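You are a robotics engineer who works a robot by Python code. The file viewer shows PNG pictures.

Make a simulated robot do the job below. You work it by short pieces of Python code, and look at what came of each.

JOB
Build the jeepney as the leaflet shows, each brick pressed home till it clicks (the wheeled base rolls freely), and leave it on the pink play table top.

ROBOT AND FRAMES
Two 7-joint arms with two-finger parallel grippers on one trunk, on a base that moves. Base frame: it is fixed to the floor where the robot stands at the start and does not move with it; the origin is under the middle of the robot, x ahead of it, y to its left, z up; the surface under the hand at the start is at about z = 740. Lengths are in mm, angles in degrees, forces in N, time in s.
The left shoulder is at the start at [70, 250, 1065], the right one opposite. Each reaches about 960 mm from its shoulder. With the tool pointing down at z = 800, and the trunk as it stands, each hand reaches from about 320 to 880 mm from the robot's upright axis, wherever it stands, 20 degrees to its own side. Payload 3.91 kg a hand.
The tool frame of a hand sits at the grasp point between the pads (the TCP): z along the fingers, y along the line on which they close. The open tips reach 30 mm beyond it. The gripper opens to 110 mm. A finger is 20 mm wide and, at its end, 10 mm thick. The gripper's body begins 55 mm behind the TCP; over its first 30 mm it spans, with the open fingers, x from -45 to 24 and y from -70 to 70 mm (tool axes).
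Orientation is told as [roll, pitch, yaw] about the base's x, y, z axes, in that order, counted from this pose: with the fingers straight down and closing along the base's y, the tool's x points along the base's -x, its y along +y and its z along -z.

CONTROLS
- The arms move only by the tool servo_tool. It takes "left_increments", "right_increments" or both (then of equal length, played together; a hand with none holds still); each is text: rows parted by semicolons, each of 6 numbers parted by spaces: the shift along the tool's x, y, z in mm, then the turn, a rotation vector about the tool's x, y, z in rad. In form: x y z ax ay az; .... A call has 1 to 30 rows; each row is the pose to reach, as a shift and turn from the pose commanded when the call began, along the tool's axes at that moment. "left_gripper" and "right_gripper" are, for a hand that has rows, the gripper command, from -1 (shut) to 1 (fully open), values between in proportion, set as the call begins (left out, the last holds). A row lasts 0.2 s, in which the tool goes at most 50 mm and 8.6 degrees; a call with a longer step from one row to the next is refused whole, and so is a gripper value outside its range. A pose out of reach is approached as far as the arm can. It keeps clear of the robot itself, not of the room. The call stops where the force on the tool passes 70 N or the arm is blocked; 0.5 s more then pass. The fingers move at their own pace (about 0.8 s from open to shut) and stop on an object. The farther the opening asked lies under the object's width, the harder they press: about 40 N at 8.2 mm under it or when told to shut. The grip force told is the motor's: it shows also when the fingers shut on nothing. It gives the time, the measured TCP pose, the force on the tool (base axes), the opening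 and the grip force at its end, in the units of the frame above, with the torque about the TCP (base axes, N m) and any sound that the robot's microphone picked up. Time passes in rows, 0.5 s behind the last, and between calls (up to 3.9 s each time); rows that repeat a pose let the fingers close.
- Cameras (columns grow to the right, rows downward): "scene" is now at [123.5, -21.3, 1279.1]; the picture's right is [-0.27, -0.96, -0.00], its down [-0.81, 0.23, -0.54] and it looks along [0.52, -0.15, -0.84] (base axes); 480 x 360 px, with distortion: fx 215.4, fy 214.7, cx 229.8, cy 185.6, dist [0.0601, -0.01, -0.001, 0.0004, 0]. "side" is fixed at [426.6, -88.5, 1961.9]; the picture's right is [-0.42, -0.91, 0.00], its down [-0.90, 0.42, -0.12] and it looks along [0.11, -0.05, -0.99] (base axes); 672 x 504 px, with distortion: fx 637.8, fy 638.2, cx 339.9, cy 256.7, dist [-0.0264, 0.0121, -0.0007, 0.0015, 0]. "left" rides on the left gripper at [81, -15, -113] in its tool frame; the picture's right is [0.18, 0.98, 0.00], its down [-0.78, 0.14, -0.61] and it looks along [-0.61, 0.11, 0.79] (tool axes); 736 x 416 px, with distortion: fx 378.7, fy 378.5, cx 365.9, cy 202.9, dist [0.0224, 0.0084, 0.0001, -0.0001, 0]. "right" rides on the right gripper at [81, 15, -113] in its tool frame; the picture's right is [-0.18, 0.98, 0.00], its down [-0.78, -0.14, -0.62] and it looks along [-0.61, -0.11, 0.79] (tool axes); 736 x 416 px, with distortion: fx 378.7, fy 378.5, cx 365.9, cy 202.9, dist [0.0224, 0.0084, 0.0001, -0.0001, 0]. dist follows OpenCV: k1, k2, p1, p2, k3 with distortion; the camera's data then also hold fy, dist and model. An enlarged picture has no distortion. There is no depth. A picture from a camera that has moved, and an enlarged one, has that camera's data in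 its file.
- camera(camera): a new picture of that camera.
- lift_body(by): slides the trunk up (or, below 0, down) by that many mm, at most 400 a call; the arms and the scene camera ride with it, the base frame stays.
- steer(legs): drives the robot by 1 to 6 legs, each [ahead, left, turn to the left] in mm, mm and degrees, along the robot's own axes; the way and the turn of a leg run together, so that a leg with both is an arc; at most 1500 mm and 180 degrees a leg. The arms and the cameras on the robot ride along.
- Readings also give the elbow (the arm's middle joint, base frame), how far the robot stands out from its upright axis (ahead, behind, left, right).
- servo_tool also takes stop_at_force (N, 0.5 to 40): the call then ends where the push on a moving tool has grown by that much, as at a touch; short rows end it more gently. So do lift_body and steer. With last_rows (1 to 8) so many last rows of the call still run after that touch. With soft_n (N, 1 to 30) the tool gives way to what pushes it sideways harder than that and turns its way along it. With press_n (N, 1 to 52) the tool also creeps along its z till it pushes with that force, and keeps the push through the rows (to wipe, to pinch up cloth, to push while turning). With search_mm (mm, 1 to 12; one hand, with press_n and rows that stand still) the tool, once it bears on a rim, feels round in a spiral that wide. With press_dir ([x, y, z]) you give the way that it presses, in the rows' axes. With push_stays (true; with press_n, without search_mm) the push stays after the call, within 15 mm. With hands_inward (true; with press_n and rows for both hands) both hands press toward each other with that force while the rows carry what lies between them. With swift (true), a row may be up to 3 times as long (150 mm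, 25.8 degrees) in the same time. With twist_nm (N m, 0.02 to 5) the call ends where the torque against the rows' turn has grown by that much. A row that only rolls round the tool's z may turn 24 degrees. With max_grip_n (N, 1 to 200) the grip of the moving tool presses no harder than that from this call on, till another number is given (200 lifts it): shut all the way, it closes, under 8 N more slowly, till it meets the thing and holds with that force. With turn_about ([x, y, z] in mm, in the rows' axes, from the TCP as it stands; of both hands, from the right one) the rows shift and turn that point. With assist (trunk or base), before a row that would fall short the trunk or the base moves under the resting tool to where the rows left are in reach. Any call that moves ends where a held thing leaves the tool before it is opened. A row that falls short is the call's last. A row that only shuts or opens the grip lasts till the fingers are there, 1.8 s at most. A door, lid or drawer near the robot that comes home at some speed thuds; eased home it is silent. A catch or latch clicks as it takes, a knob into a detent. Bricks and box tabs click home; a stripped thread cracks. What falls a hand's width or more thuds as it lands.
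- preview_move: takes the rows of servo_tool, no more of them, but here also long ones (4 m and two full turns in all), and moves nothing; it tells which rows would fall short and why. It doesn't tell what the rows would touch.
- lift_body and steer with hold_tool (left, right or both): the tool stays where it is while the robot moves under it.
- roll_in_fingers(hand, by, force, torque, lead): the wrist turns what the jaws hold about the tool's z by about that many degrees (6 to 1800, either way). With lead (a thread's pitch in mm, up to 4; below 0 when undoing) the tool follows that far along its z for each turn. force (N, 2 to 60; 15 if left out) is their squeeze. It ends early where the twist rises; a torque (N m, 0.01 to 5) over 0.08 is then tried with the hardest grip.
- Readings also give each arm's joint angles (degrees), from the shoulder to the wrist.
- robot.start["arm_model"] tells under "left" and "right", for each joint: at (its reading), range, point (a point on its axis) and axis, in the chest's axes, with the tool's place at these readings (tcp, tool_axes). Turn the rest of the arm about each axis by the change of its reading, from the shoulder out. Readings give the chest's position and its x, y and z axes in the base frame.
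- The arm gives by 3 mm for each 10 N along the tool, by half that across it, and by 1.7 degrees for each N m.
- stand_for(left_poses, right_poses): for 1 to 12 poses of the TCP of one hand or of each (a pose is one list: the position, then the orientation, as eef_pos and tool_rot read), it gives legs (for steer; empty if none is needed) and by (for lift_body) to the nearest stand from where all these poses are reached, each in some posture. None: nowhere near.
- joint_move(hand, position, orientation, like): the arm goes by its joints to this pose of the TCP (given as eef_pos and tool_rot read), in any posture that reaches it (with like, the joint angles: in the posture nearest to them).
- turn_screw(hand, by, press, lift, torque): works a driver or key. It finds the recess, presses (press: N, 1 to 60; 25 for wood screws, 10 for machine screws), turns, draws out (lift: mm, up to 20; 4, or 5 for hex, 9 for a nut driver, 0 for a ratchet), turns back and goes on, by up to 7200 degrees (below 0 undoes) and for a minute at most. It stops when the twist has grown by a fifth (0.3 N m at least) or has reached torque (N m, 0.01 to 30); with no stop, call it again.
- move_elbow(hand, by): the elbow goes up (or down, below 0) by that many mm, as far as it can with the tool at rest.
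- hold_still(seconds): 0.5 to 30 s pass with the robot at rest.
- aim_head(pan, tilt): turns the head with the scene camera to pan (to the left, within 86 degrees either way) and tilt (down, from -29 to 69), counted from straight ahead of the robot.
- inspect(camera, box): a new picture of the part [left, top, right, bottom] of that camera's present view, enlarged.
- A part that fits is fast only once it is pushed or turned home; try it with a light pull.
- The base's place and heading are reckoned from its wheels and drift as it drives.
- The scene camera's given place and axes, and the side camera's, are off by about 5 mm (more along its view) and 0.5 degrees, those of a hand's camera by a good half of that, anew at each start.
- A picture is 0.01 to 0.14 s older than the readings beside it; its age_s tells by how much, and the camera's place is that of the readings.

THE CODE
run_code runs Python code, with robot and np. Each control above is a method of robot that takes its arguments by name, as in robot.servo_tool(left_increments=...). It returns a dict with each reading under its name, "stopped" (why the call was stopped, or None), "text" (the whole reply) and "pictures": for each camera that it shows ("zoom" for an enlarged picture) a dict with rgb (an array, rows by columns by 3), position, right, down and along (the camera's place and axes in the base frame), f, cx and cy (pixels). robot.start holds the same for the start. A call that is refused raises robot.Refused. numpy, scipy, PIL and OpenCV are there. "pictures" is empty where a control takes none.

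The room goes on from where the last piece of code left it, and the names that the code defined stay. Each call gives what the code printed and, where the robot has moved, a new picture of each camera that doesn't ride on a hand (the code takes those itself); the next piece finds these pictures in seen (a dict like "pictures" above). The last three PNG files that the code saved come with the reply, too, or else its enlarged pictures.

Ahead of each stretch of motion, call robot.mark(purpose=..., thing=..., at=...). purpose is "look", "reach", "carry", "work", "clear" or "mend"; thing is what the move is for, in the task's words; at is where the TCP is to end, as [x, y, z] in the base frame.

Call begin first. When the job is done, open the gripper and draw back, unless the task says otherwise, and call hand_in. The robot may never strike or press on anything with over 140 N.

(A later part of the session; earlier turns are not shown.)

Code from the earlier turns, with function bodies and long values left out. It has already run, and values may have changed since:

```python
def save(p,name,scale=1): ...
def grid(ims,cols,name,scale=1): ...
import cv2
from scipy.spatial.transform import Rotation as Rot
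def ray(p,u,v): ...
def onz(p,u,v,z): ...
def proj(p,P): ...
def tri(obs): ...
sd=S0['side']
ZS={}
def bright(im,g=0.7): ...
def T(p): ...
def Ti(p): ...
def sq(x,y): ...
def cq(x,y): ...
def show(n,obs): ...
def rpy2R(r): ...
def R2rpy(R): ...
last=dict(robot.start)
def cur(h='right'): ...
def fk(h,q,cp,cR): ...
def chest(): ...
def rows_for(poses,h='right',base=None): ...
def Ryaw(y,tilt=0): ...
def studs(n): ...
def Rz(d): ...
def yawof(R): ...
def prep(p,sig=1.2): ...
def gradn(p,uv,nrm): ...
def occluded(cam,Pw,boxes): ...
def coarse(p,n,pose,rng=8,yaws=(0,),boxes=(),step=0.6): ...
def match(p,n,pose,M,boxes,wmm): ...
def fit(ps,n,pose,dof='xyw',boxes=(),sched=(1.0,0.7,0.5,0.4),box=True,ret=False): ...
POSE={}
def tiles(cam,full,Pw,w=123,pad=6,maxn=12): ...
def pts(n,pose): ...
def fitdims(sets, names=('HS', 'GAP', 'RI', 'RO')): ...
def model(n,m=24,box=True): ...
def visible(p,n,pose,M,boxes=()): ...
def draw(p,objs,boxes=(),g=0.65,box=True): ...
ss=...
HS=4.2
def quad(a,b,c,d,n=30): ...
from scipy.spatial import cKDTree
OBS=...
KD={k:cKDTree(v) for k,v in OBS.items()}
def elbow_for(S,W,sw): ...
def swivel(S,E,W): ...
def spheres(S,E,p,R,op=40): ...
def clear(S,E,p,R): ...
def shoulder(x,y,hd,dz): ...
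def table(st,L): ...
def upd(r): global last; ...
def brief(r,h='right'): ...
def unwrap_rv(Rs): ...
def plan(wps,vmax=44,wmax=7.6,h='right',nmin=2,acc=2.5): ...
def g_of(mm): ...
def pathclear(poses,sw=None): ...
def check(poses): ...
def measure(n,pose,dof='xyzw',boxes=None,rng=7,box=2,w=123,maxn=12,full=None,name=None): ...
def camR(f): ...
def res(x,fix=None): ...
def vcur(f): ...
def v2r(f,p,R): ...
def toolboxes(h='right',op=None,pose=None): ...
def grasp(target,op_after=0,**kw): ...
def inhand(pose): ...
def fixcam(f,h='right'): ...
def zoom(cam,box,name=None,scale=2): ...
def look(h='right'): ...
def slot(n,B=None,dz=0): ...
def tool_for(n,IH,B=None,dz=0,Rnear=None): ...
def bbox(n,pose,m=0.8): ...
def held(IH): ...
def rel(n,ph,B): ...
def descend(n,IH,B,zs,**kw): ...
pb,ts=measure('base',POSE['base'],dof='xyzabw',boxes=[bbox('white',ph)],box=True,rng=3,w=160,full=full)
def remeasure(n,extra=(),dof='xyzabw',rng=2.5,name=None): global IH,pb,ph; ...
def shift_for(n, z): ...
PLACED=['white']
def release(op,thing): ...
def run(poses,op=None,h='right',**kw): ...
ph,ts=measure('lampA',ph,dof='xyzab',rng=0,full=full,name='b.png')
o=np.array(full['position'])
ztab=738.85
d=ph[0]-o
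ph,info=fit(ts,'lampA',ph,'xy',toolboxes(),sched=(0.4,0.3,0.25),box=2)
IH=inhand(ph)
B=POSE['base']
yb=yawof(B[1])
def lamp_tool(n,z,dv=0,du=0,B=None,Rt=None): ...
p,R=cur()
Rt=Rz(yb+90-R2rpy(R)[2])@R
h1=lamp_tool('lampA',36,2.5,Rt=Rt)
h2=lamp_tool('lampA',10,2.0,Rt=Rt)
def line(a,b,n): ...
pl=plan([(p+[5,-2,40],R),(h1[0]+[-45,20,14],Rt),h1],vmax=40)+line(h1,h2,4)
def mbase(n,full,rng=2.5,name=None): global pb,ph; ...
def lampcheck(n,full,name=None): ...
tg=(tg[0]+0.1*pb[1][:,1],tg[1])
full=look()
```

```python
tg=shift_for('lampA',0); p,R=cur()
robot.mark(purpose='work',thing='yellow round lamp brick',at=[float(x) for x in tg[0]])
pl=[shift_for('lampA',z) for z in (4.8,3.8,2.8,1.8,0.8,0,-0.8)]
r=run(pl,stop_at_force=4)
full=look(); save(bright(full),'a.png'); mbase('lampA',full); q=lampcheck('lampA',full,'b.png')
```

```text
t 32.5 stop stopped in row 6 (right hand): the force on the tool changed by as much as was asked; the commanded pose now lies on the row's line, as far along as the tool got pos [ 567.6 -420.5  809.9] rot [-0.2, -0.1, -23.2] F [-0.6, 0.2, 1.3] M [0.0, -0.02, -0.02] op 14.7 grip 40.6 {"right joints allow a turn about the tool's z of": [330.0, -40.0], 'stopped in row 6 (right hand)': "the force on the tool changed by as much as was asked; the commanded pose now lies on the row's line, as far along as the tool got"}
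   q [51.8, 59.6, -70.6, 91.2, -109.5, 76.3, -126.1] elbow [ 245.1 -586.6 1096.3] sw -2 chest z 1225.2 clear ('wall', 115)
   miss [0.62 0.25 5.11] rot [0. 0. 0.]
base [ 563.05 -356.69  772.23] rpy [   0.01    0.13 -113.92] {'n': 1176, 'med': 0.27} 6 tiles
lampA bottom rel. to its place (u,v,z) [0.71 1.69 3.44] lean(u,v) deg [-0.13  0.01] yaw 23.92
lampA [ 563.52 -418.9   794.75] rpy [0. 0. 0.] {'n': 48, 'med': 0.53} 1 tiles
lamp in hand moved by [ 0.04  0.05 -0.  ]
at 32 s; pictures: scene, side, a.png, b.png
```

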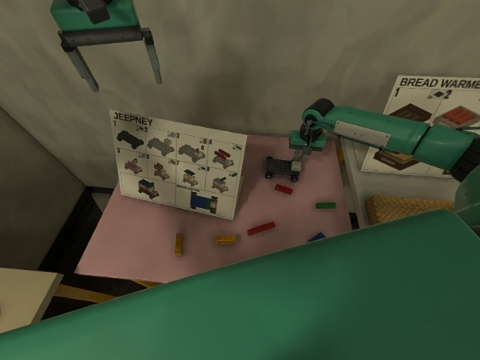

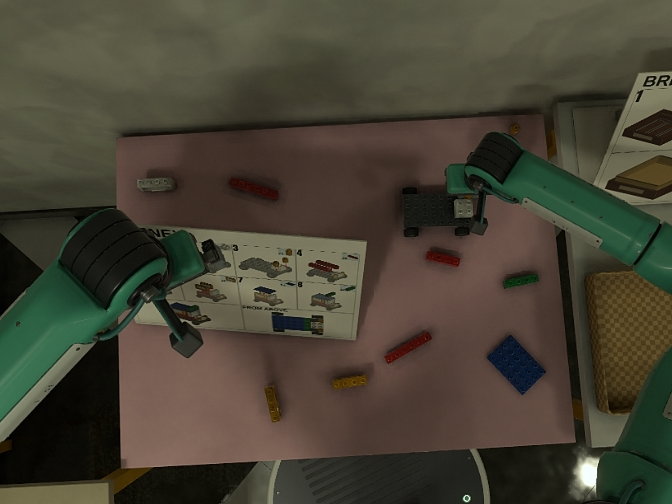

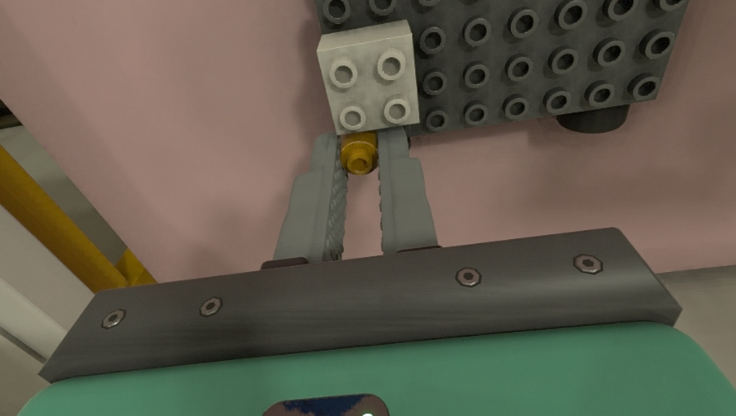

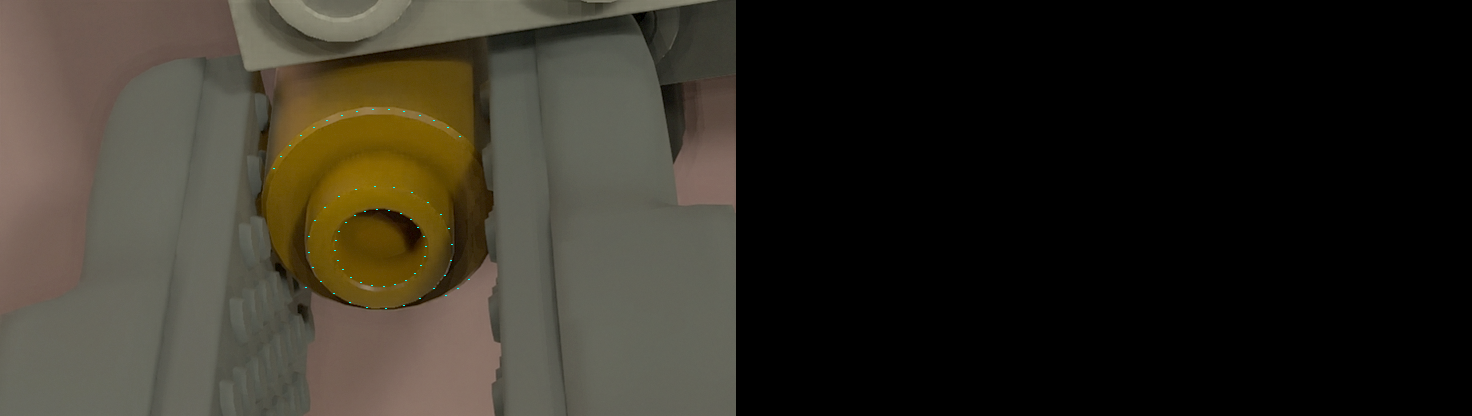

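```python
SB0=ss[1][2]
def armboxes():
    p,R=cur(); return toolboxes()+[(p,R,(-62,-62,-255),(62,62,-85)),(p,R,(40,-10,-160),(110,40,-95))]
SBL=[(SB0[0].copy(),Rz(yawof(SB0[1])))]
def sidebase(name=None):
    c=proj(sd,SBL[-1][0])[0]; z=zoom('side',[c[0]-56,c[1]-42,c[0]+56,c[1]+42])
    bx=armboxes()+[bbox(k,slot(k,SBL[-1])) for k in PLACED]
    q=coarse(z,'base',SBL[-1],5,boxes=bx); q,info=fit([z],'base',q,'xyw',bx); d=q[1].T@(q[0]-SBL[-1][0])
    print('side: base moved (u,v)',d[:2],'yaw %.2f'%(yawof(q[1])-yawof(SBL[-1][1])),'total',(q[0]-SB0[0])[:2],'%.2f'%(yawof(q[1])-yawof(SB0[1])),info); SBL.append(q)
    if name: save(draw(z,[('base',q)],bx),name,1.5)
    return z
z=sidebase('a.png')
sc2=robot.camera(camera='scene')['pictures']['scene']; c=proj(sc2,slot('lampA')[0])[0]
zz=zoom('scene',[c[0]-40,c[1]-30,c[0]+40,c[1]+30]); save(bright(zz),'b.png',2.5)
```

```text
side: base moved (u,v) [-2.05  0.62] yaw -1.62 total [1.39 1.63] -1.62 {'n': 959, 'med': 0.16}
at 32 s; pictures: a.png, b.png
```

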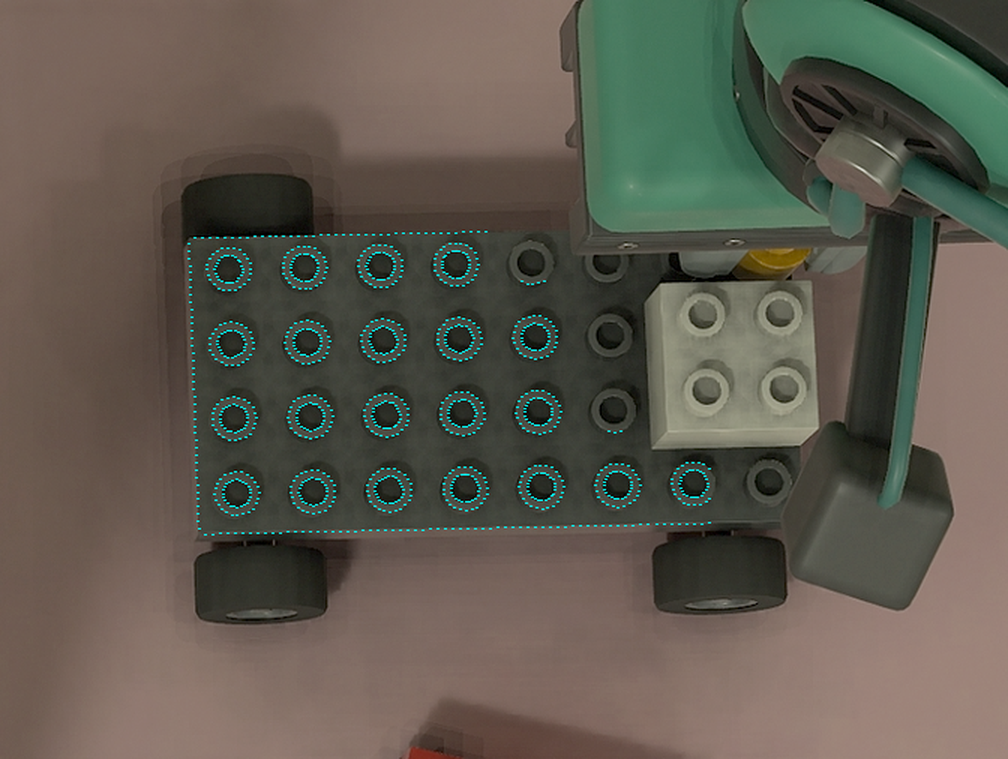

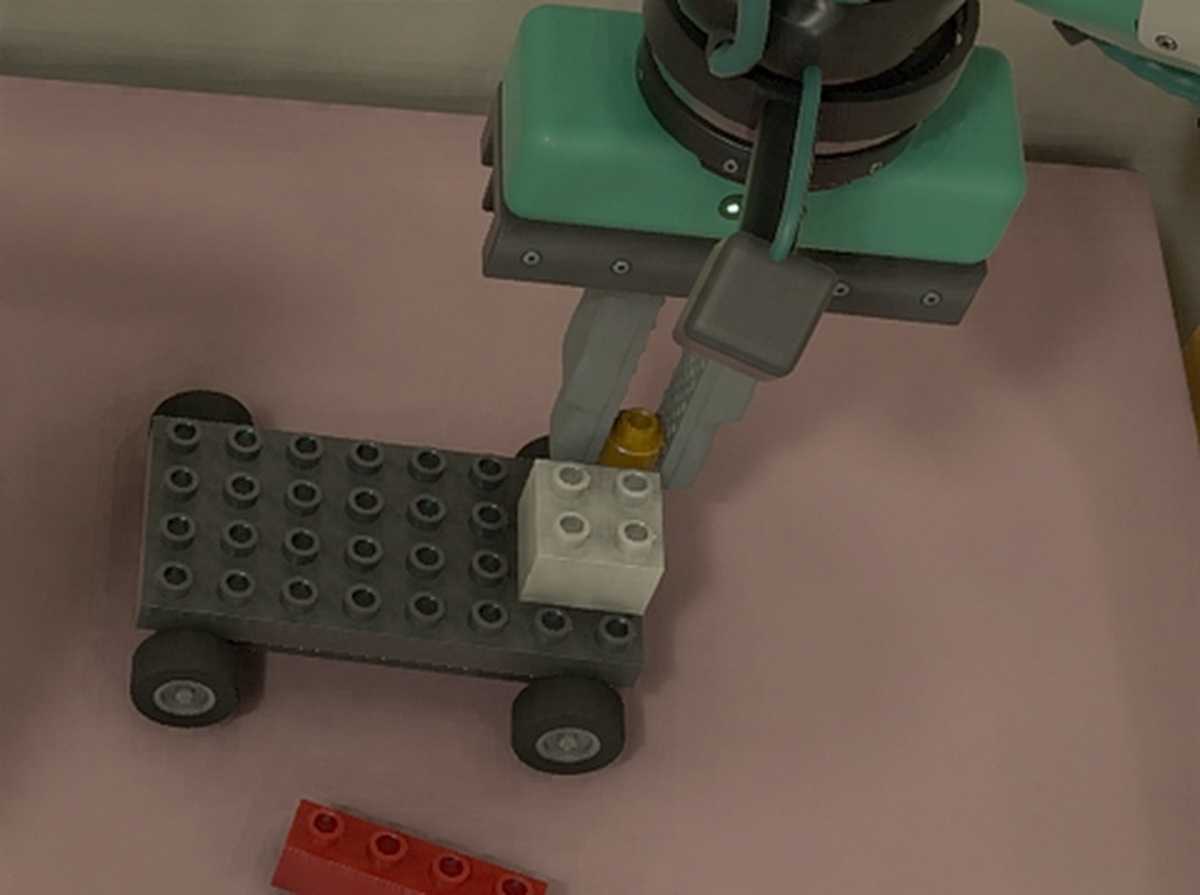

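```python
def aligned(z,guess,extra=(),rng=8):
    bx=armboxes()+[bbox(k,slot(k,guess)) for k in PLACED]+list(extra)
    q=coarse(z,'base',guess,rng,boxes=bx); q,info=fit([z],'base',q,'xyzw',bx); q,info=fit([z],'base',q,'xyzabw',bx,sched=(0.5,0.4))
    Rm=pb[1]@q[1].T; o=dict(z); o['position']=Rm@(np.array(z['position'])-q[0])+pb[0]
    for k in('right','down','along'): o[k]=Rm@np.array(z[k])
    print('aligned',info,q[0]-pb[0]); return o
za=aligned(zz,pb)
w_,info=fit([za],'white',slot('white'),'xy',armboxes(),box=2); print('white in scene cam',pb[1].T@(w_[0]-slot('white')[0]),info)
w_,_ts=measure('white',slot('white'),dof='xyz',rng=0,full=full); print('white in hand cam',pb[1].T@(w_[0]-slot('white')[0]))
bxs=toolboxes()+[bbox('white',slot('white'))]
q1,info=fit([za],'lampA',held(IH),'xy',bxs,box=True); print('scene only',pb[1].T@(q1[0]-slot('lampA')[0]),info)
q0,tl=measure('lampA',held(IH),dof='xy',boxes=[bbox('white',slot('white'))],rng=0,full=full)
X,e=tri([(za,*proj(za,q1[0]+[0,0,HS])[0]),(tl[0],*proj(tl[0],q0[0]+[0,0,HS])[0])]); print('triangulated',pb[1].T@(X-[0,0,HS]-slot('lampA')[0]),e)
save(draw(za,[('lampA',q1),('white',slot('white'))],bxs[:-1])[100:260,180:340],'a.png',5)
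```

```text
aligned {'n': 823, 'med': 0.34} [ 2.38 -3.36  1.29]
white in scene cam [0.09 0.31 0.  ] {'n': 207, 'med': 0.15}
white [ 543.71 -400.69  791.11] rpy [   0.01    0.13 -113.92] {'n': 300, 'med': 0.48} 2 tiles
white in hand cam [ 0.01  0.17 -0.22]
scene only [0.64 1.48 3.44] {'n': 33, 'med': 0.35}
lampA [ 563.55 -418.9   794.75] rpy [0. 0. 0.] {'n': 38, 'med': 0.53} 1 tiles
triangulated [0.74 1.93 2.95] [0.08, 0.08]
at 32 s; pictures: a.png
```

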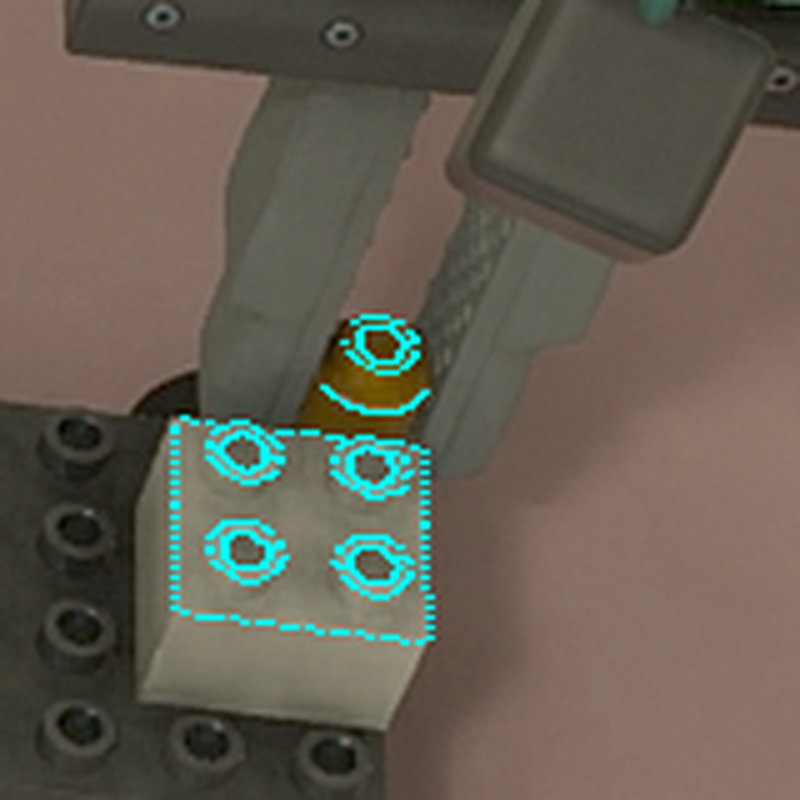

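```python
z_now=rel('lampA',ph,pb)[2]; tg=shift_for('lampA',z_now); tg=(tg[0]-0.3*pb[1][:,1],tg[1])
pl=line(cur(),tg,5)+[tg]
r=run(pl,press_n=3,push_stays=True)
full=look(); save(bright(full),'a.png'); mbase('lampA',full); q=lampcheck('lampA',full); z=sidebase()
```

```text
lampA bottom rel. to its place (u,v,z) [0.71 1.69 3.44] lean(u,v) deg [-0.13  0.01] yaw 23.92
t 34.0 stop None pos [ 565.1 -421.   808.9] rot [-0.2, -0.2, -23.2] F [1.4, -1.0, 2.6] M [-0.04, -0.06, 0.01] op 14.7 grip 39.6 {'right_still pressing with': 3, "right joints allow a turn about the tool's z of": [330.0, -40.0]}
   q [51.5, 59.7, -70.6, 91.5, -109.7, 76.0, -125.8] elbow [ 246.2 -585.6 1096.5] sw -2 chest z 1225.3 clear ('wall', 118)
   miss [-0.97 -1.96 -1.  ] rot [-0.04 -0.09 -0.  ]
base [ 561.94 -358.2   772.34] rpy [   0.01    0.1  -114.33] {'n': 1220, 'med': 0.25} 6 tiles
lampA bottom rel. to its place (u,v,z) [0.19 0.47 2.29] lean(u,v) deg [-0.09 -0.09] yaw 24.33
lampA [ 561.04 -419.42  793.74] rpy [-0.04 -0.09  0.  ] {'n': 41, 'med': 0.51} 1 tiles
lamp in hand moved by [ 0.03  0.03 -0.  ]
side: base moved (u,v) [-0.06 -0.29] yaw -0.42 total [1.15 1.8 ] -2.04 {'n': 954, 'med': 0.16}
at 34 s; pictures: scene, side, a.png
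```

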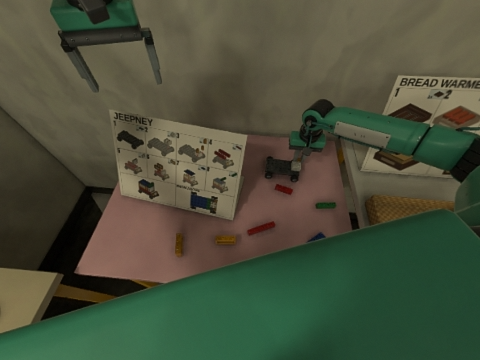

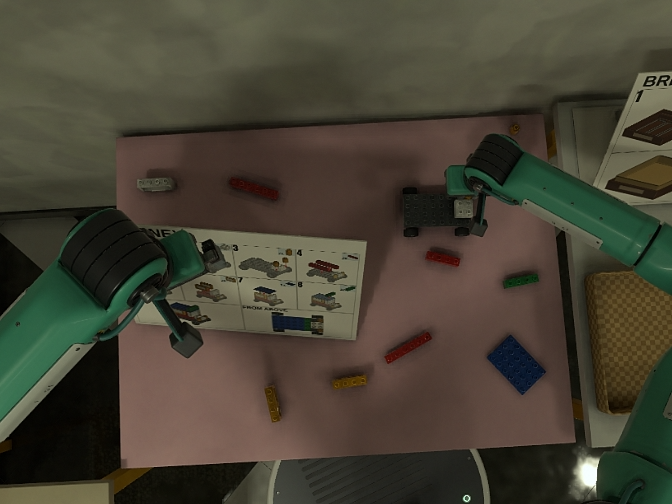

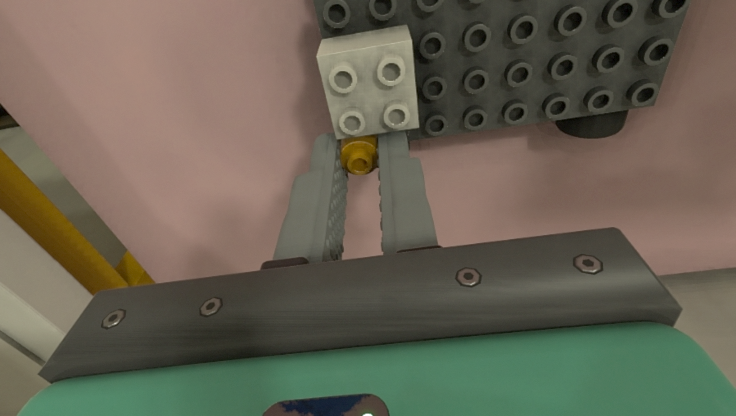

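```python
p,R=cur()
r=run([(p+[0,0,-0.8],R),(p+[0,0,-1.6],R),(p+[0,0,-1.6],R),(p+[0,0,-1.6],R)])
full=look(); save(bright(full),'a.png'); mbase('lampA',full); q=lampcheck('lampA',full)
```

```text
t 34.8 stop None pos [ 567.1 -420.2  808.1] rot [-0.2, -0.1, -23.2] F [0.7, 0.7, 4.3] M [-0.02, 0.01, -0.02] op 14.7 grip 40.1 {'left_mean force': [0.16, -0.18, -0.44], 'right_mean force': [0.33, -0.27, 4.23], "right joints allow a turn about the tool's z of": [330.0, -40.0]}
   q [51.5, 59.5, -70.7, 91.3, -109.7, 76.1, -125.9] elbow [ 247.  -582.7 1093.5] sw -3 chest z 1225.3 clear ('wall', 116)
   miss [2.  0.8 0.8] rot [0.04 0.09 0.  ]
base [ 563.85 -357.36  772.33] rpy [  -0.03    0.07 -114.35] {'n': 1206, 'med': 0.29} 6 tiles
lampA bottom rel. to its place (u,v,z) [0.17 0.53 1.5 ] lean(u,v) deg [-0.07 -0.03] yaw 24.35
lampA [ 563.01 -418.61  792.95] rpy [0. 0. 0.] {'n': 42, 'med': 0.56} 1 tiles
lamp in hand moved by [ 0.04  0.03 -0.  ]
at 35 s; pictures: scene, side, a.png
```

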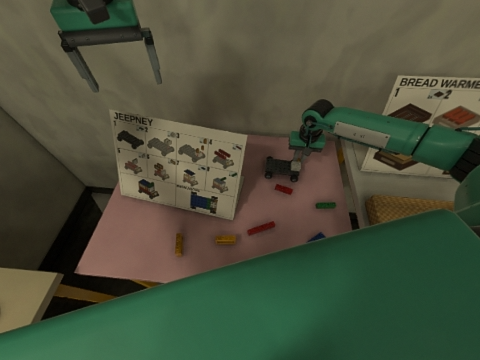

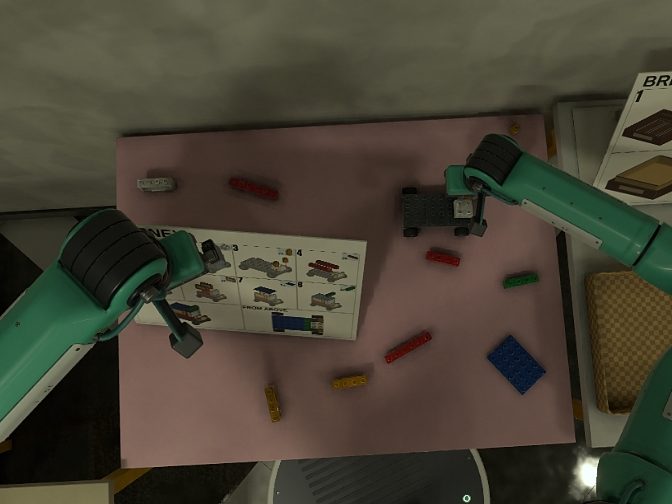

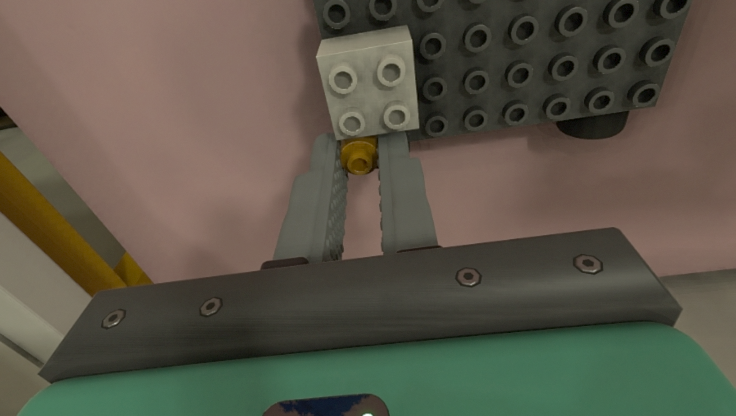

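```python
p,R=cur()
r=run([(p+[0,0,-z],R) for z in(1.3,2.6,3.8,4.2,4.2)])
full=look(); save(bright(full),'a.png'); mbase('lampA',full); q=lampcheck('lampA',full)
```

```text
t 35.9 stop None pos [ 565.8 -419.1  807.1] rot [0.1, -0.1, -23.1] F [-0.4, 0.1, 10.1] M [0.12, 0.02, 0.0] op 14.7 grip 39.8 {"right joints allow a turn about the tool's z of": [330.0, -40.0]}
   q [51.4, 59.4, -70.6, 90.9, -109.5, 75.7, -126.2] elbow [ 246.5 -583.  1095.5] sw -2 chest z 1227.0 clear ('wall', 117)
   miss [-1.3  1.1  3.2] rot [ 0.28 -0.12  0.1 ]
base [ 562.5  -356.11  773.19] rpy [   0.      0.17 -114.27] {'n': 1197, 'med': 0.31} 6 tiles
lampA bottom rel. to its place (u,v,z) [ 0.16  0.56 -0.28] lean(u,v) deg [0.13 0.01] yaw 24.37
lampA [ 561.74 -417.44  791.95] rpy [ 0.28 -0.12  0.1 ] {'n': 41, 'med': 0.54} 1 tiles
lamp in hand moved by [ 0.04  0.03 -0.  ]
at 36 s; pictures: scene, side, a.png
```

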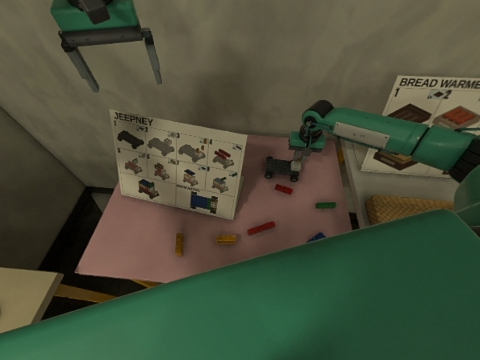

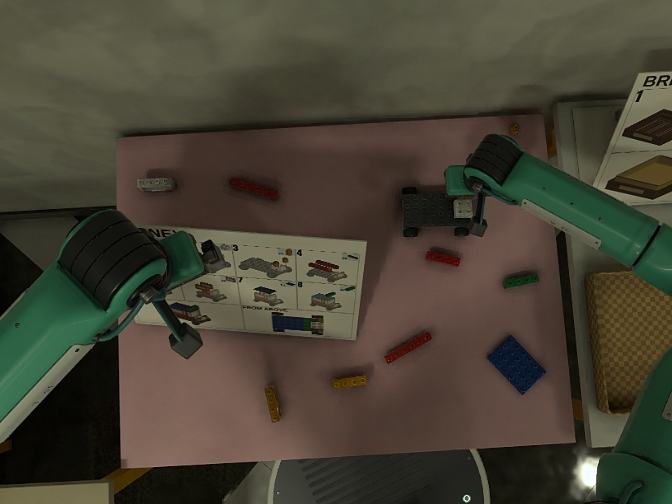

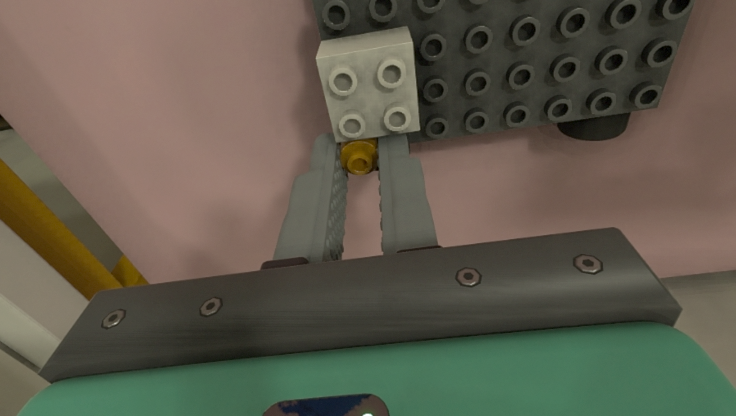

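```python
p,R=cur()
robot.mark(purpose='mend',thing='yellow round lamp brick',at=[float(x) for x in p+[0,0,3]])
r=run([(p+[0,0,z],R) for z in(2,2.8,4.5,6)],op=23)
r=upd(robot.servo_tool(right_increments='0 0 0 0 0 0',right_gripper=-1)); brief(r)
full=look(); ph0=slot('lampA',dz=0.5)
pb,ts=measure('base',POSE['base'],dof='xyzabw',boxes=[bbox('lampA',ph0),bbox('white',slot('white'))],box=True,rng=3,w=160,full=full); POSE['base']=pb
ph,ts=measure('lampA',slot('lampA',dz=0.5),dof='xy',boxes=[bbox('white',slot('white'))],rng=1.5,full=full,name='a.png'); IH=inhand(ph); print(IH[0]); rel('lampA',ph,pb)
```

```text
t 37.0 stop None pos [ 565.3 -419.5  808.5] rot [-0.1, 0.1, -23.0] F [0.2, 0.0, 0.1] M [0.02, 0.01, 0.0] op 22.8 grip 0.0 {"right joints allow a turn about the tool's z of": [330.0, -40.0]}
   q [51.6, 59.7, -70.6, 91.6, -109.5, 76.2, -125.8] elbow [ 245.2 -586.4 1094.3] sw -3 chest z 1226.5 clear ('wall', 117)
   miss [-0.5 -0.4 -4.6] rot [-0.11  0.26  0.1 ]
t 37.6 stop None pos [ 565.2 -420.   808.6] rot [-0.1, 0.2, -23.0] F [-0.1, -0.1, 1.1] M [0.01, -0.02, 0.02] op 14.3 grip 40.2 {'left_mean force': [0.31, -0.13, -0.17], 'right_mean force': [-0.04, 0.09, 0.32], "right joints allow a turn about the tool's z of": [330.0, -40.0], 'heard': 'click'}
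   q [51.6, 59.7, -70.6, 91.5, -109.4, 76.2, -125.9] elbow [ 245.2 -586.4 1094.3] sw -3 chest z 1226.5 clear ('wall', 117)
base [ 562.74 -357.4   771.72] rpy [  -0.12    0.11 -114.57] {'n': 1282, 'med': 0.29} 6 tiles
lampA [ 561.27 -418.3   791.26] rpy [  -0.12    0.11 -114.57] {'n': 37, 'med': 0.5} 1 tiles
[ 4.22  0.06 17.35]
lampA bottom rel. to its place (u,v,z) [-0.04 -0.06  0.5 ] lean(u,v) deg [ 0. -0.] yaw 0.00
at 38 s; pictures: scene, side, a.png
```

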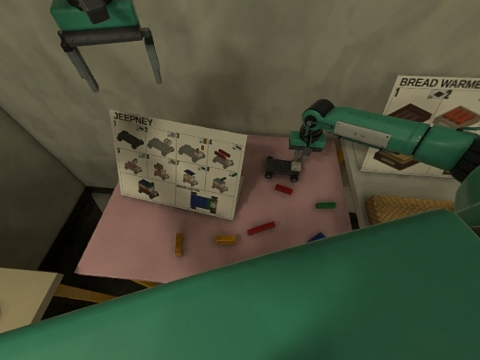

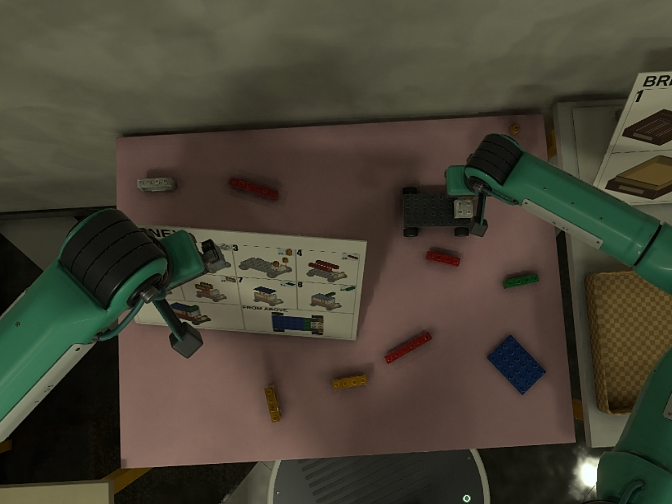

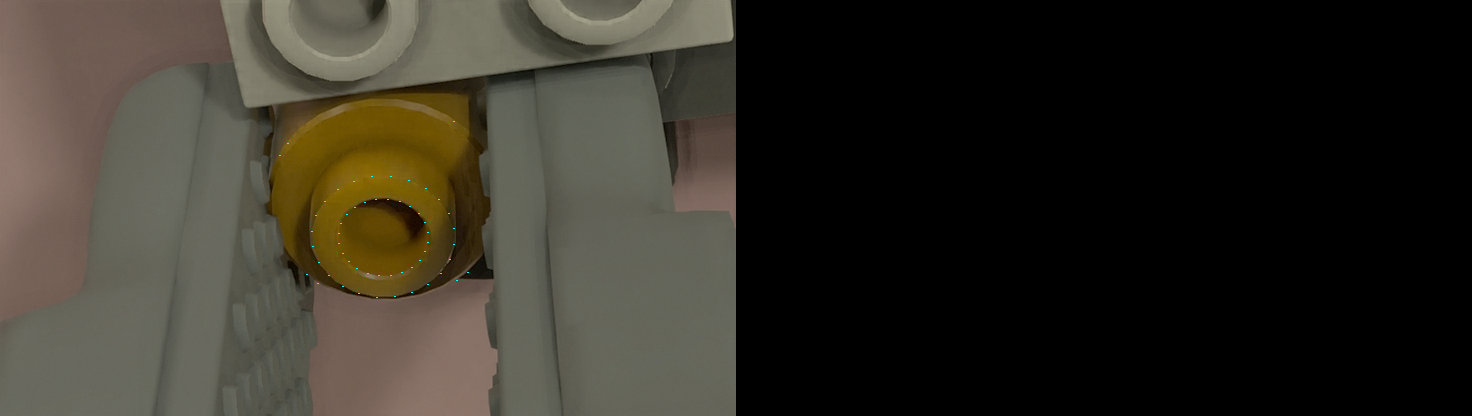

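```python
p,R=cur(); robot.mark(purpose='work',thing='yellow round lamp brick',at=[float(x) for x in p])
r=run([(p+[0,0,-z],R) for z in(1.5,3,3.8,3.8)])
full=look(); save(bright(full),'a.png'); mbase('lampA',full); q=lampcheck('lampA',full); print(pb[1].T@(q[0]-slot('lampA')[0]))
```

```text
t 38.5 stop None pos [ 566.2 -418.8  809.6] rot [0.0, 0.2, -23.0] F [-3.4, 1.1, 9.7] M [0.08, 0.08, -0.01] op 14.3 grip 40.0 {"right joints allow a turn about the tool's z of": [330.0, -40.0]}
   q [51.5, 59.4, -70.6, 91.1, -109.3, 76.2, -126.2] elbow [ 244.7 -583.2 1094.4] sw -3 chest z 1226.4 clear ('wall', 116)
   miss [1.  1.2 4.8] rot [ 0.09 -0.04 -0.  ]
base [ 563.71 -356.1   773.17] rpy [  -0.11    0.25 -114.54] {'n': 1230, 'med': 0.26} 6 tiles
lampA bottom rel. to its place (u,v,z) [-0.01 -0.02  0.18] lean(u,v) deg [-0.04  0.  ] yaw -0.03
lampA [ 562.27 -417.07  792.26] rpy [  -0.12    0.21 -114.57] {'n': 42, 'med': 0.51} 1 tiles
lamp in hand moved by [ 0. -0.  0.]
[-0.02 -0.02  0.18]
at 39 s; pictures: scene, side, a.png
```

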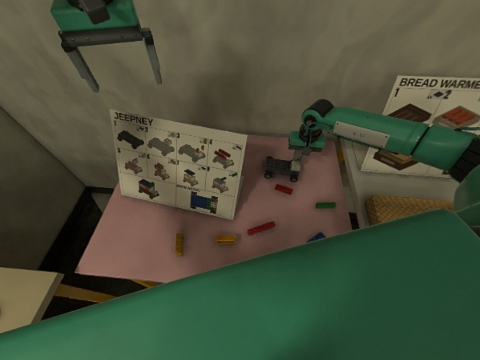

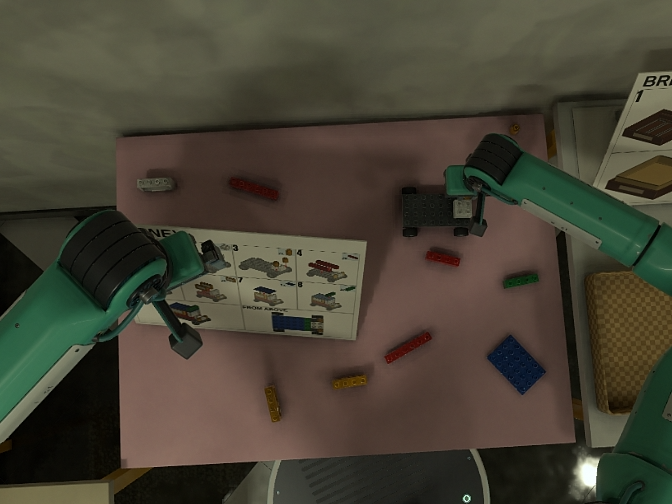

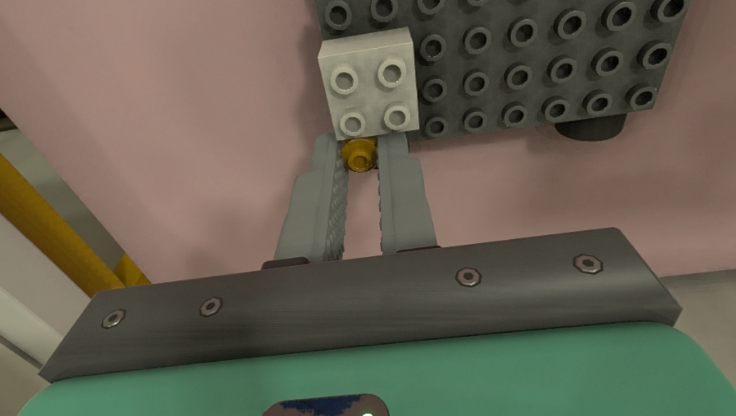

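```python
PLACED.append('lampA')
sc2=robot.camera(camera='scene')['pictures']['scene']
z1=zoom('scene',[330,60,450,150]); z2=zoom('side',[500,60,672,189])
grid([cv2.resize(bright(z1),None,fx=1.4,fy=1.4),bright(z2)],2,'a.png')
q=coarse(ZS['lampB'],'lampB',POSE['lampB'],8); q,info=fit([ZS['lampB']],'lampB',q,'xy',box=2); print('scene',q[0],info,POSE['lampB'][0])
```

```text
scene [ 648.04 -578.31  758.7 ] {'n': 58, 'med': 0.37} [ 648.48 -573.38  758.7 ]
at 39 s; pictures: a.png
```

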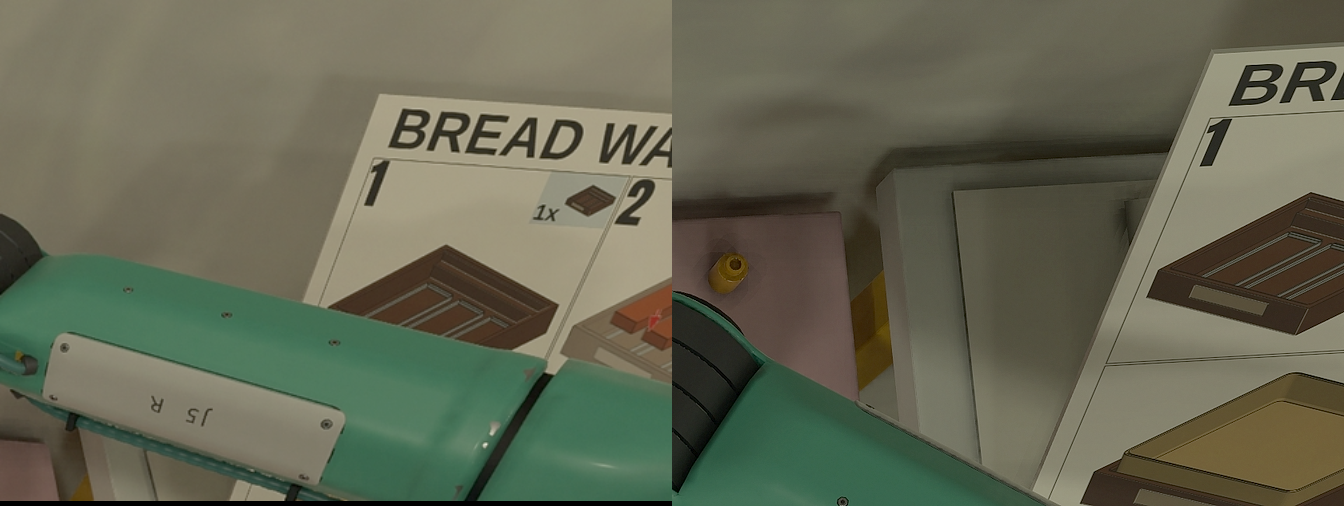

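```python
X=show('nb leaflet top-left',[(z1,380/1.4,94/1.4),(z2,1214-672,55)])
print(T(onz(z2,953-672,191,805)),T(onz(z2,895-672,169,803)))
tx=T(X)
OBS['nbleaf']=quad((629,-382,803),(620,-800,803),(tx[0]-10,-800,tx[2]),tuple(tx),45); KD['nbleaf']=cKDTree(OBS['nbleaf'])
def clearall(p,R,sw):
    S=chest()[0]+chest()[1]@np.array([66.3,-248.7,0.9]); E=elbow_for(S,p-190*R[:,2],sw)
    sp=spheres(S,E,p,R); C=np.array([s[0] for s in sp]); r=np.array([s[1] for s in sp])
    return {k:round((t.query(C)[0]-r).min()) for k,t in KD.items()}
def lampB_grasp(lp,yaw,th):
    R=Ryaw(yaw,th); fw=Rz(yaw)@[1,0,0]; a=5.6-10*np.cos(np.radians(th))
    tip=lp+[0,0,-19.2+7.3]+a*fw; return tip-30*R[:,2],R
for yaw in(-22,-35,-45):
  for th in(12,16,20):
    g=lampB_grasp(POSE['lampB'][0],yaw,th); print(yaw,th,[clearall(*g,sw) for sw in(-10,10)])
```

```text
nb leaflet top-left base [ 586.53 -653.96 1065.37] table [ 787.44 -389.38 1065.37] [4.11, 4.11]
[ 831.05 -384.6   805.  ] [ 844.38 -358.26  803.  ]
-22 12 [{'leaf': 318, 'nbleaf': 30, 'nbtab': 23, 'basket': 123, 'wall': 19}, {'leaf': 318, 'nbleaf': 31, 'nbtab': 23, 'basket': 161, 'wall': 19}]
-22 16 [{'leaf': 311, 'nbleaf': 32, 'nbtab': 21, 'basket': 116, 'wall': 25}, {'leaf': 311, 'nbleaf': 32, 'nbtab': 21, 'basket': 154, 'wall': 25}]
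-22 20 [{'leaf': 305, 'nbleaf': 34, 'nbtab': 18, 'basket': 108, 'wall': 32}, {'leaf': 305, 'nbleaf': 34, 'nbtab': 18, 'basket': 145, 'wall': 32}]
-35 12 [{'leaf': 309, 'nbleaf': 38, 'nbtab': 28, 'basket': 124, 'wall': 6}, {'leaf': 309, 'nbleaf': 38, 'nbtab': 28, 'basket': 163, 'wall': 6}]
-35 16 [{'leaf': 299, 'nbleaf': 43, 'nbtab': 27, 'basket': 117, 'wall': 13}, {'leaf': 299, 'nbleaf': 44, 'nbtab': 27, 'basket': 156, 'wall': 13}]
-35 20 [{'leaf': 290, 'nbleaf': 48, 'nbtab': 25, 'basket': 111, 'wall': 19}, {'leaf': 290, 'nbleaf': 48, 'nbtab': 25, 'basket': 149, 'wall': 19}]
-45 12 [{'leaf': 300, 'nbleaf': 43, 'nbtab': 32, 'basket': 126, 'wall': -3}, {'leaf': 300, 'nbleaf': 44, 'nbtab': 32, 'basket': 165, 'wall': -3}]
-45 16 [{'leaf': 292, 'nbleaf': 50, 'nbtab': 34, 'basket': 120, 'wall': 3}, {'leaf': 292, 'nbleaf': 50, 'nbtab': 34, 'basket': 159, 'wall': 3}]
-45 20 [{'leaf': 281, 'nbleaf': 56, 'nbtab': 34, 'basket': 113, 'wall': 10}, {'leaf': 281, 'nbleaf': 57, 'nbtab': 34, 'basket': 153, 'wall': 10}]
at 39 s; pictures: none, as the robot has not moved
```

```python
TH=17
g=lampB_grasp(POSE['lampB'][0],-22.5,TH); hov=(g[0]-32*g[1][:,2],g[1])
p,R=cur()
pl=[(p+[0,0,2.8],R),(p+[0,0,3],R)]
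pl2=plan([(p+[0,0,38],R),(0.45*p+0.55*hov[0]+[-6,4,38],Ryaw(-22.5,12)),hov],vmax=38)
pl=pl+pl2; check(pl)
for sw in(-30,-15,0): print(sw,pathclear(pl,sw))
robot.mark(purpose='reach',thing='second yellow round lamp brick',at=[float(x) for x in hov[0]])
r=run(pl,op=36)
full=look(); save(bright(full),'a.png')
pa,ts=measure('lampB',POSE['lampB'],dof='xy',full=full)
pa2,ts=measure('lampB',pa,dof='xyz',full=full,rng=0,name='b.png')
```

```text
10 rows; clear ('nbtab', 35) every row is in reach
-30 ('nbtab', 35)
-15 ('nbtab', 35)
0 ('nbtab', 35)
t 41.0 stop None pos [ 627.  -563.6  799.8] rot [-0.3, -17.3, -22.5] F [0.3, -0.3, 0.1] M [0.02, -0.01, -0.04] op 36.2 grip 0.0 {"right joints allow a turn about the tool's z of": [340.0, -30.0]}
   q [50.0, 63.0, -68.5, 76.8, -115.8, 58.1, -139.6] elbow [ 223.2 -598.5 1105. ] sw 2 chest z 1226.8 clear ('nbtab', 36)
   miss [-1.07  1.33 -6.29] rot [-0.38 -0.17 -0.09]
lampB [ 646.1  -570.77  758.7 ] rpy [ 0.   0.  -0.4] {'n': 63, 'med': 0.37} 1 tiles
lampB [ 646.21 -570.87  758.53] rpy [ 0.   0.  -0.4] {'n': 62, 'med': 0.43} 1 tiles
at 41 s; pictures: scene, side, a.png, b.png
```

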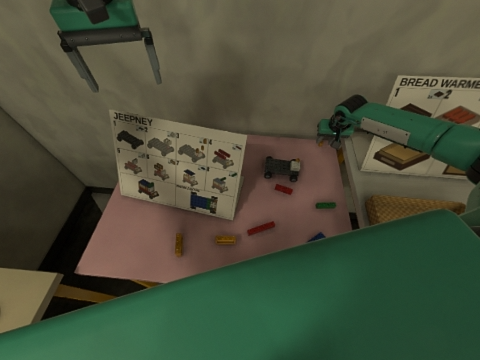

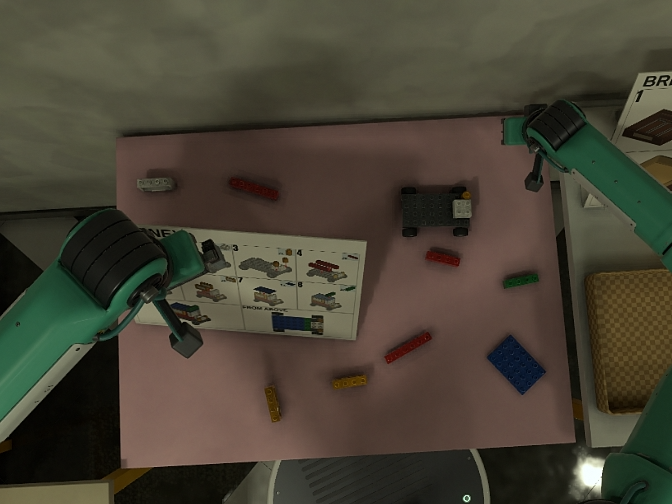

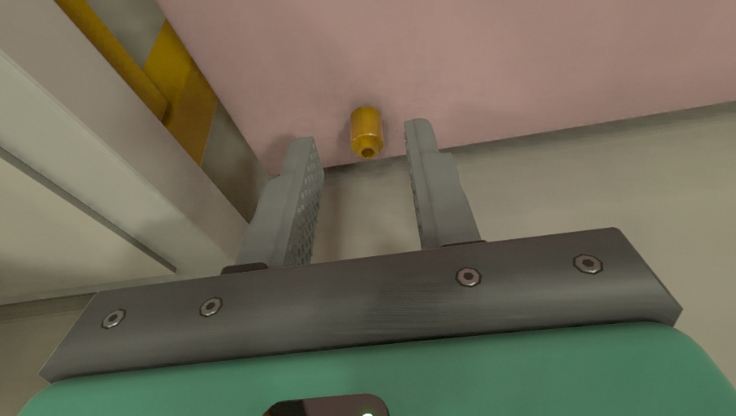

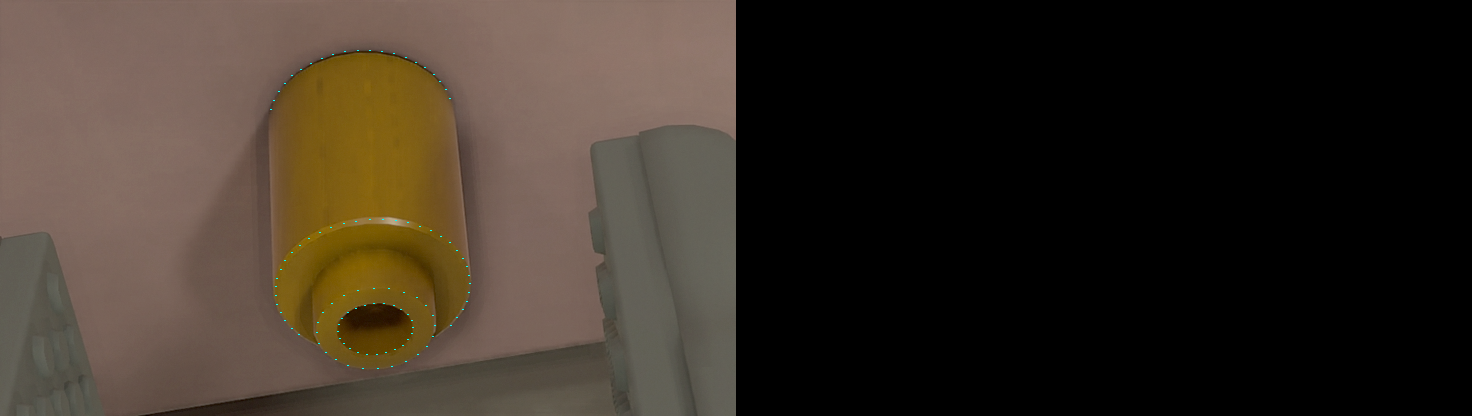

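```python
def rows_for(poses,h='right',base=None):
    p0,Rr=base if base is not None else cur(h); out=[]
    F=np.array(last[h+'_contact_force'])
    if base is None and F[2]>3: p0=p0-[0,0,0.4*F[2]]
    for p,R in poses:
        d=Rr.T@(np.array(p)-p0); w=Rot.from_matrix(Rr.T@R).as_rotvec()
        out.append('%.2f %.2f %.2f %.5f %.5f %.5f'%(*d,*w))
    return '; '.join(out)
g=lampB_grasp(pa2[0]+[0,0,0.3],-22.5,TH); g=(g[0],cur()[1])
robot.mark(purpose='reach',thing='second yellow round lamp brick',at=[float(x) for x in g[0]])
r=grasp(g,stop_at_force=8) if False else grasp(g)
full=look(); save(bright(full),'a.png')
ph,ts=measure('lampB',pa2,dof='xyz',rng=2,full=full)
_model0=model
def model(n,m=24,box=True): return _model0(n,m*3 if n.startswith('lamp') and m==24 else m,box)
ph,ts=measure('lampB',ph,dof='xyz',rng=0,full=full,name='b.png')
ph_,ts=measure('lampB',ph,dof='xyzab',rng=0,full=full)
IH=inhand(ph); p,R=cur(); print('in hand',IH[0],'tip centre rel. lamp bottom (table axes)',T(p+30*R[:,2]-(ph[0]-[0,0,19.2])))
```

```text
t 42.1 stop None pos [ 635.  -569.4  775.9] rot [-0.3, -17.3, -22.5] F [-0.7, 0.3, 0.2] M [0.02, -0.02, 0.01] op 36.2 grip 0.0 {"right joints allow a turn about the tool's z of": [340.0, -30.0]}
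   q [49.1, 60.5, -68.9, 72.1, -115.8, 55.8, -141.5] elbow [ 237.4 -586.4 1094.8] sw 2 chest z 1226.8 clear ('nbtab', 20)
   miss [ 0.55 -3.4   0.28] rot [0. 0. 0.]
t 42.6 stop None pos [ 635.3 -569.   776.3] rot [-0.2, -17.1, -22.5] F [0.6, -0.5, -0.3] M [0.01, 0.0, 0.03] op 14.1 grip 40.6 {'left_mean force': [0.25, -0.34, 0.04], 'right_mean force': [-0.12, -0.25, -0.29], "right joints allow a turn about the tool's z of": [340.0, -30.0]}
   q [49.2, 60.4, -68.8, 72.1, -115.7, 55.9, -141.5] elbow [ 234.6 -588.  1093.4] sw 2 chest z 1226.8 clear ('nbtab', 20)
lampB [ 646.38 -573.98  758.42] rpy [ 0.   0.  -0.4] {'n': 101, 'med': 0.5} 2 tiles
lampB [ 646.32 -573.95  758.47] rpy [ 0.   0.  -0.4] {'n': 289, 'med': 0.52} 2 tiles
lampB [ 646.04 -573.77  758.73] rpy [ 0.27 -0.33 -0.4 ] {'n': 289, 'med': 0.38} 2 tiles
in hand [-6.3  -0.28 20.6 ] tip centre rel. lamp bottom (table axes) [-3.25  0.29  8.36]
at 43 s; pictures: scene, side, a.png, b.png
```

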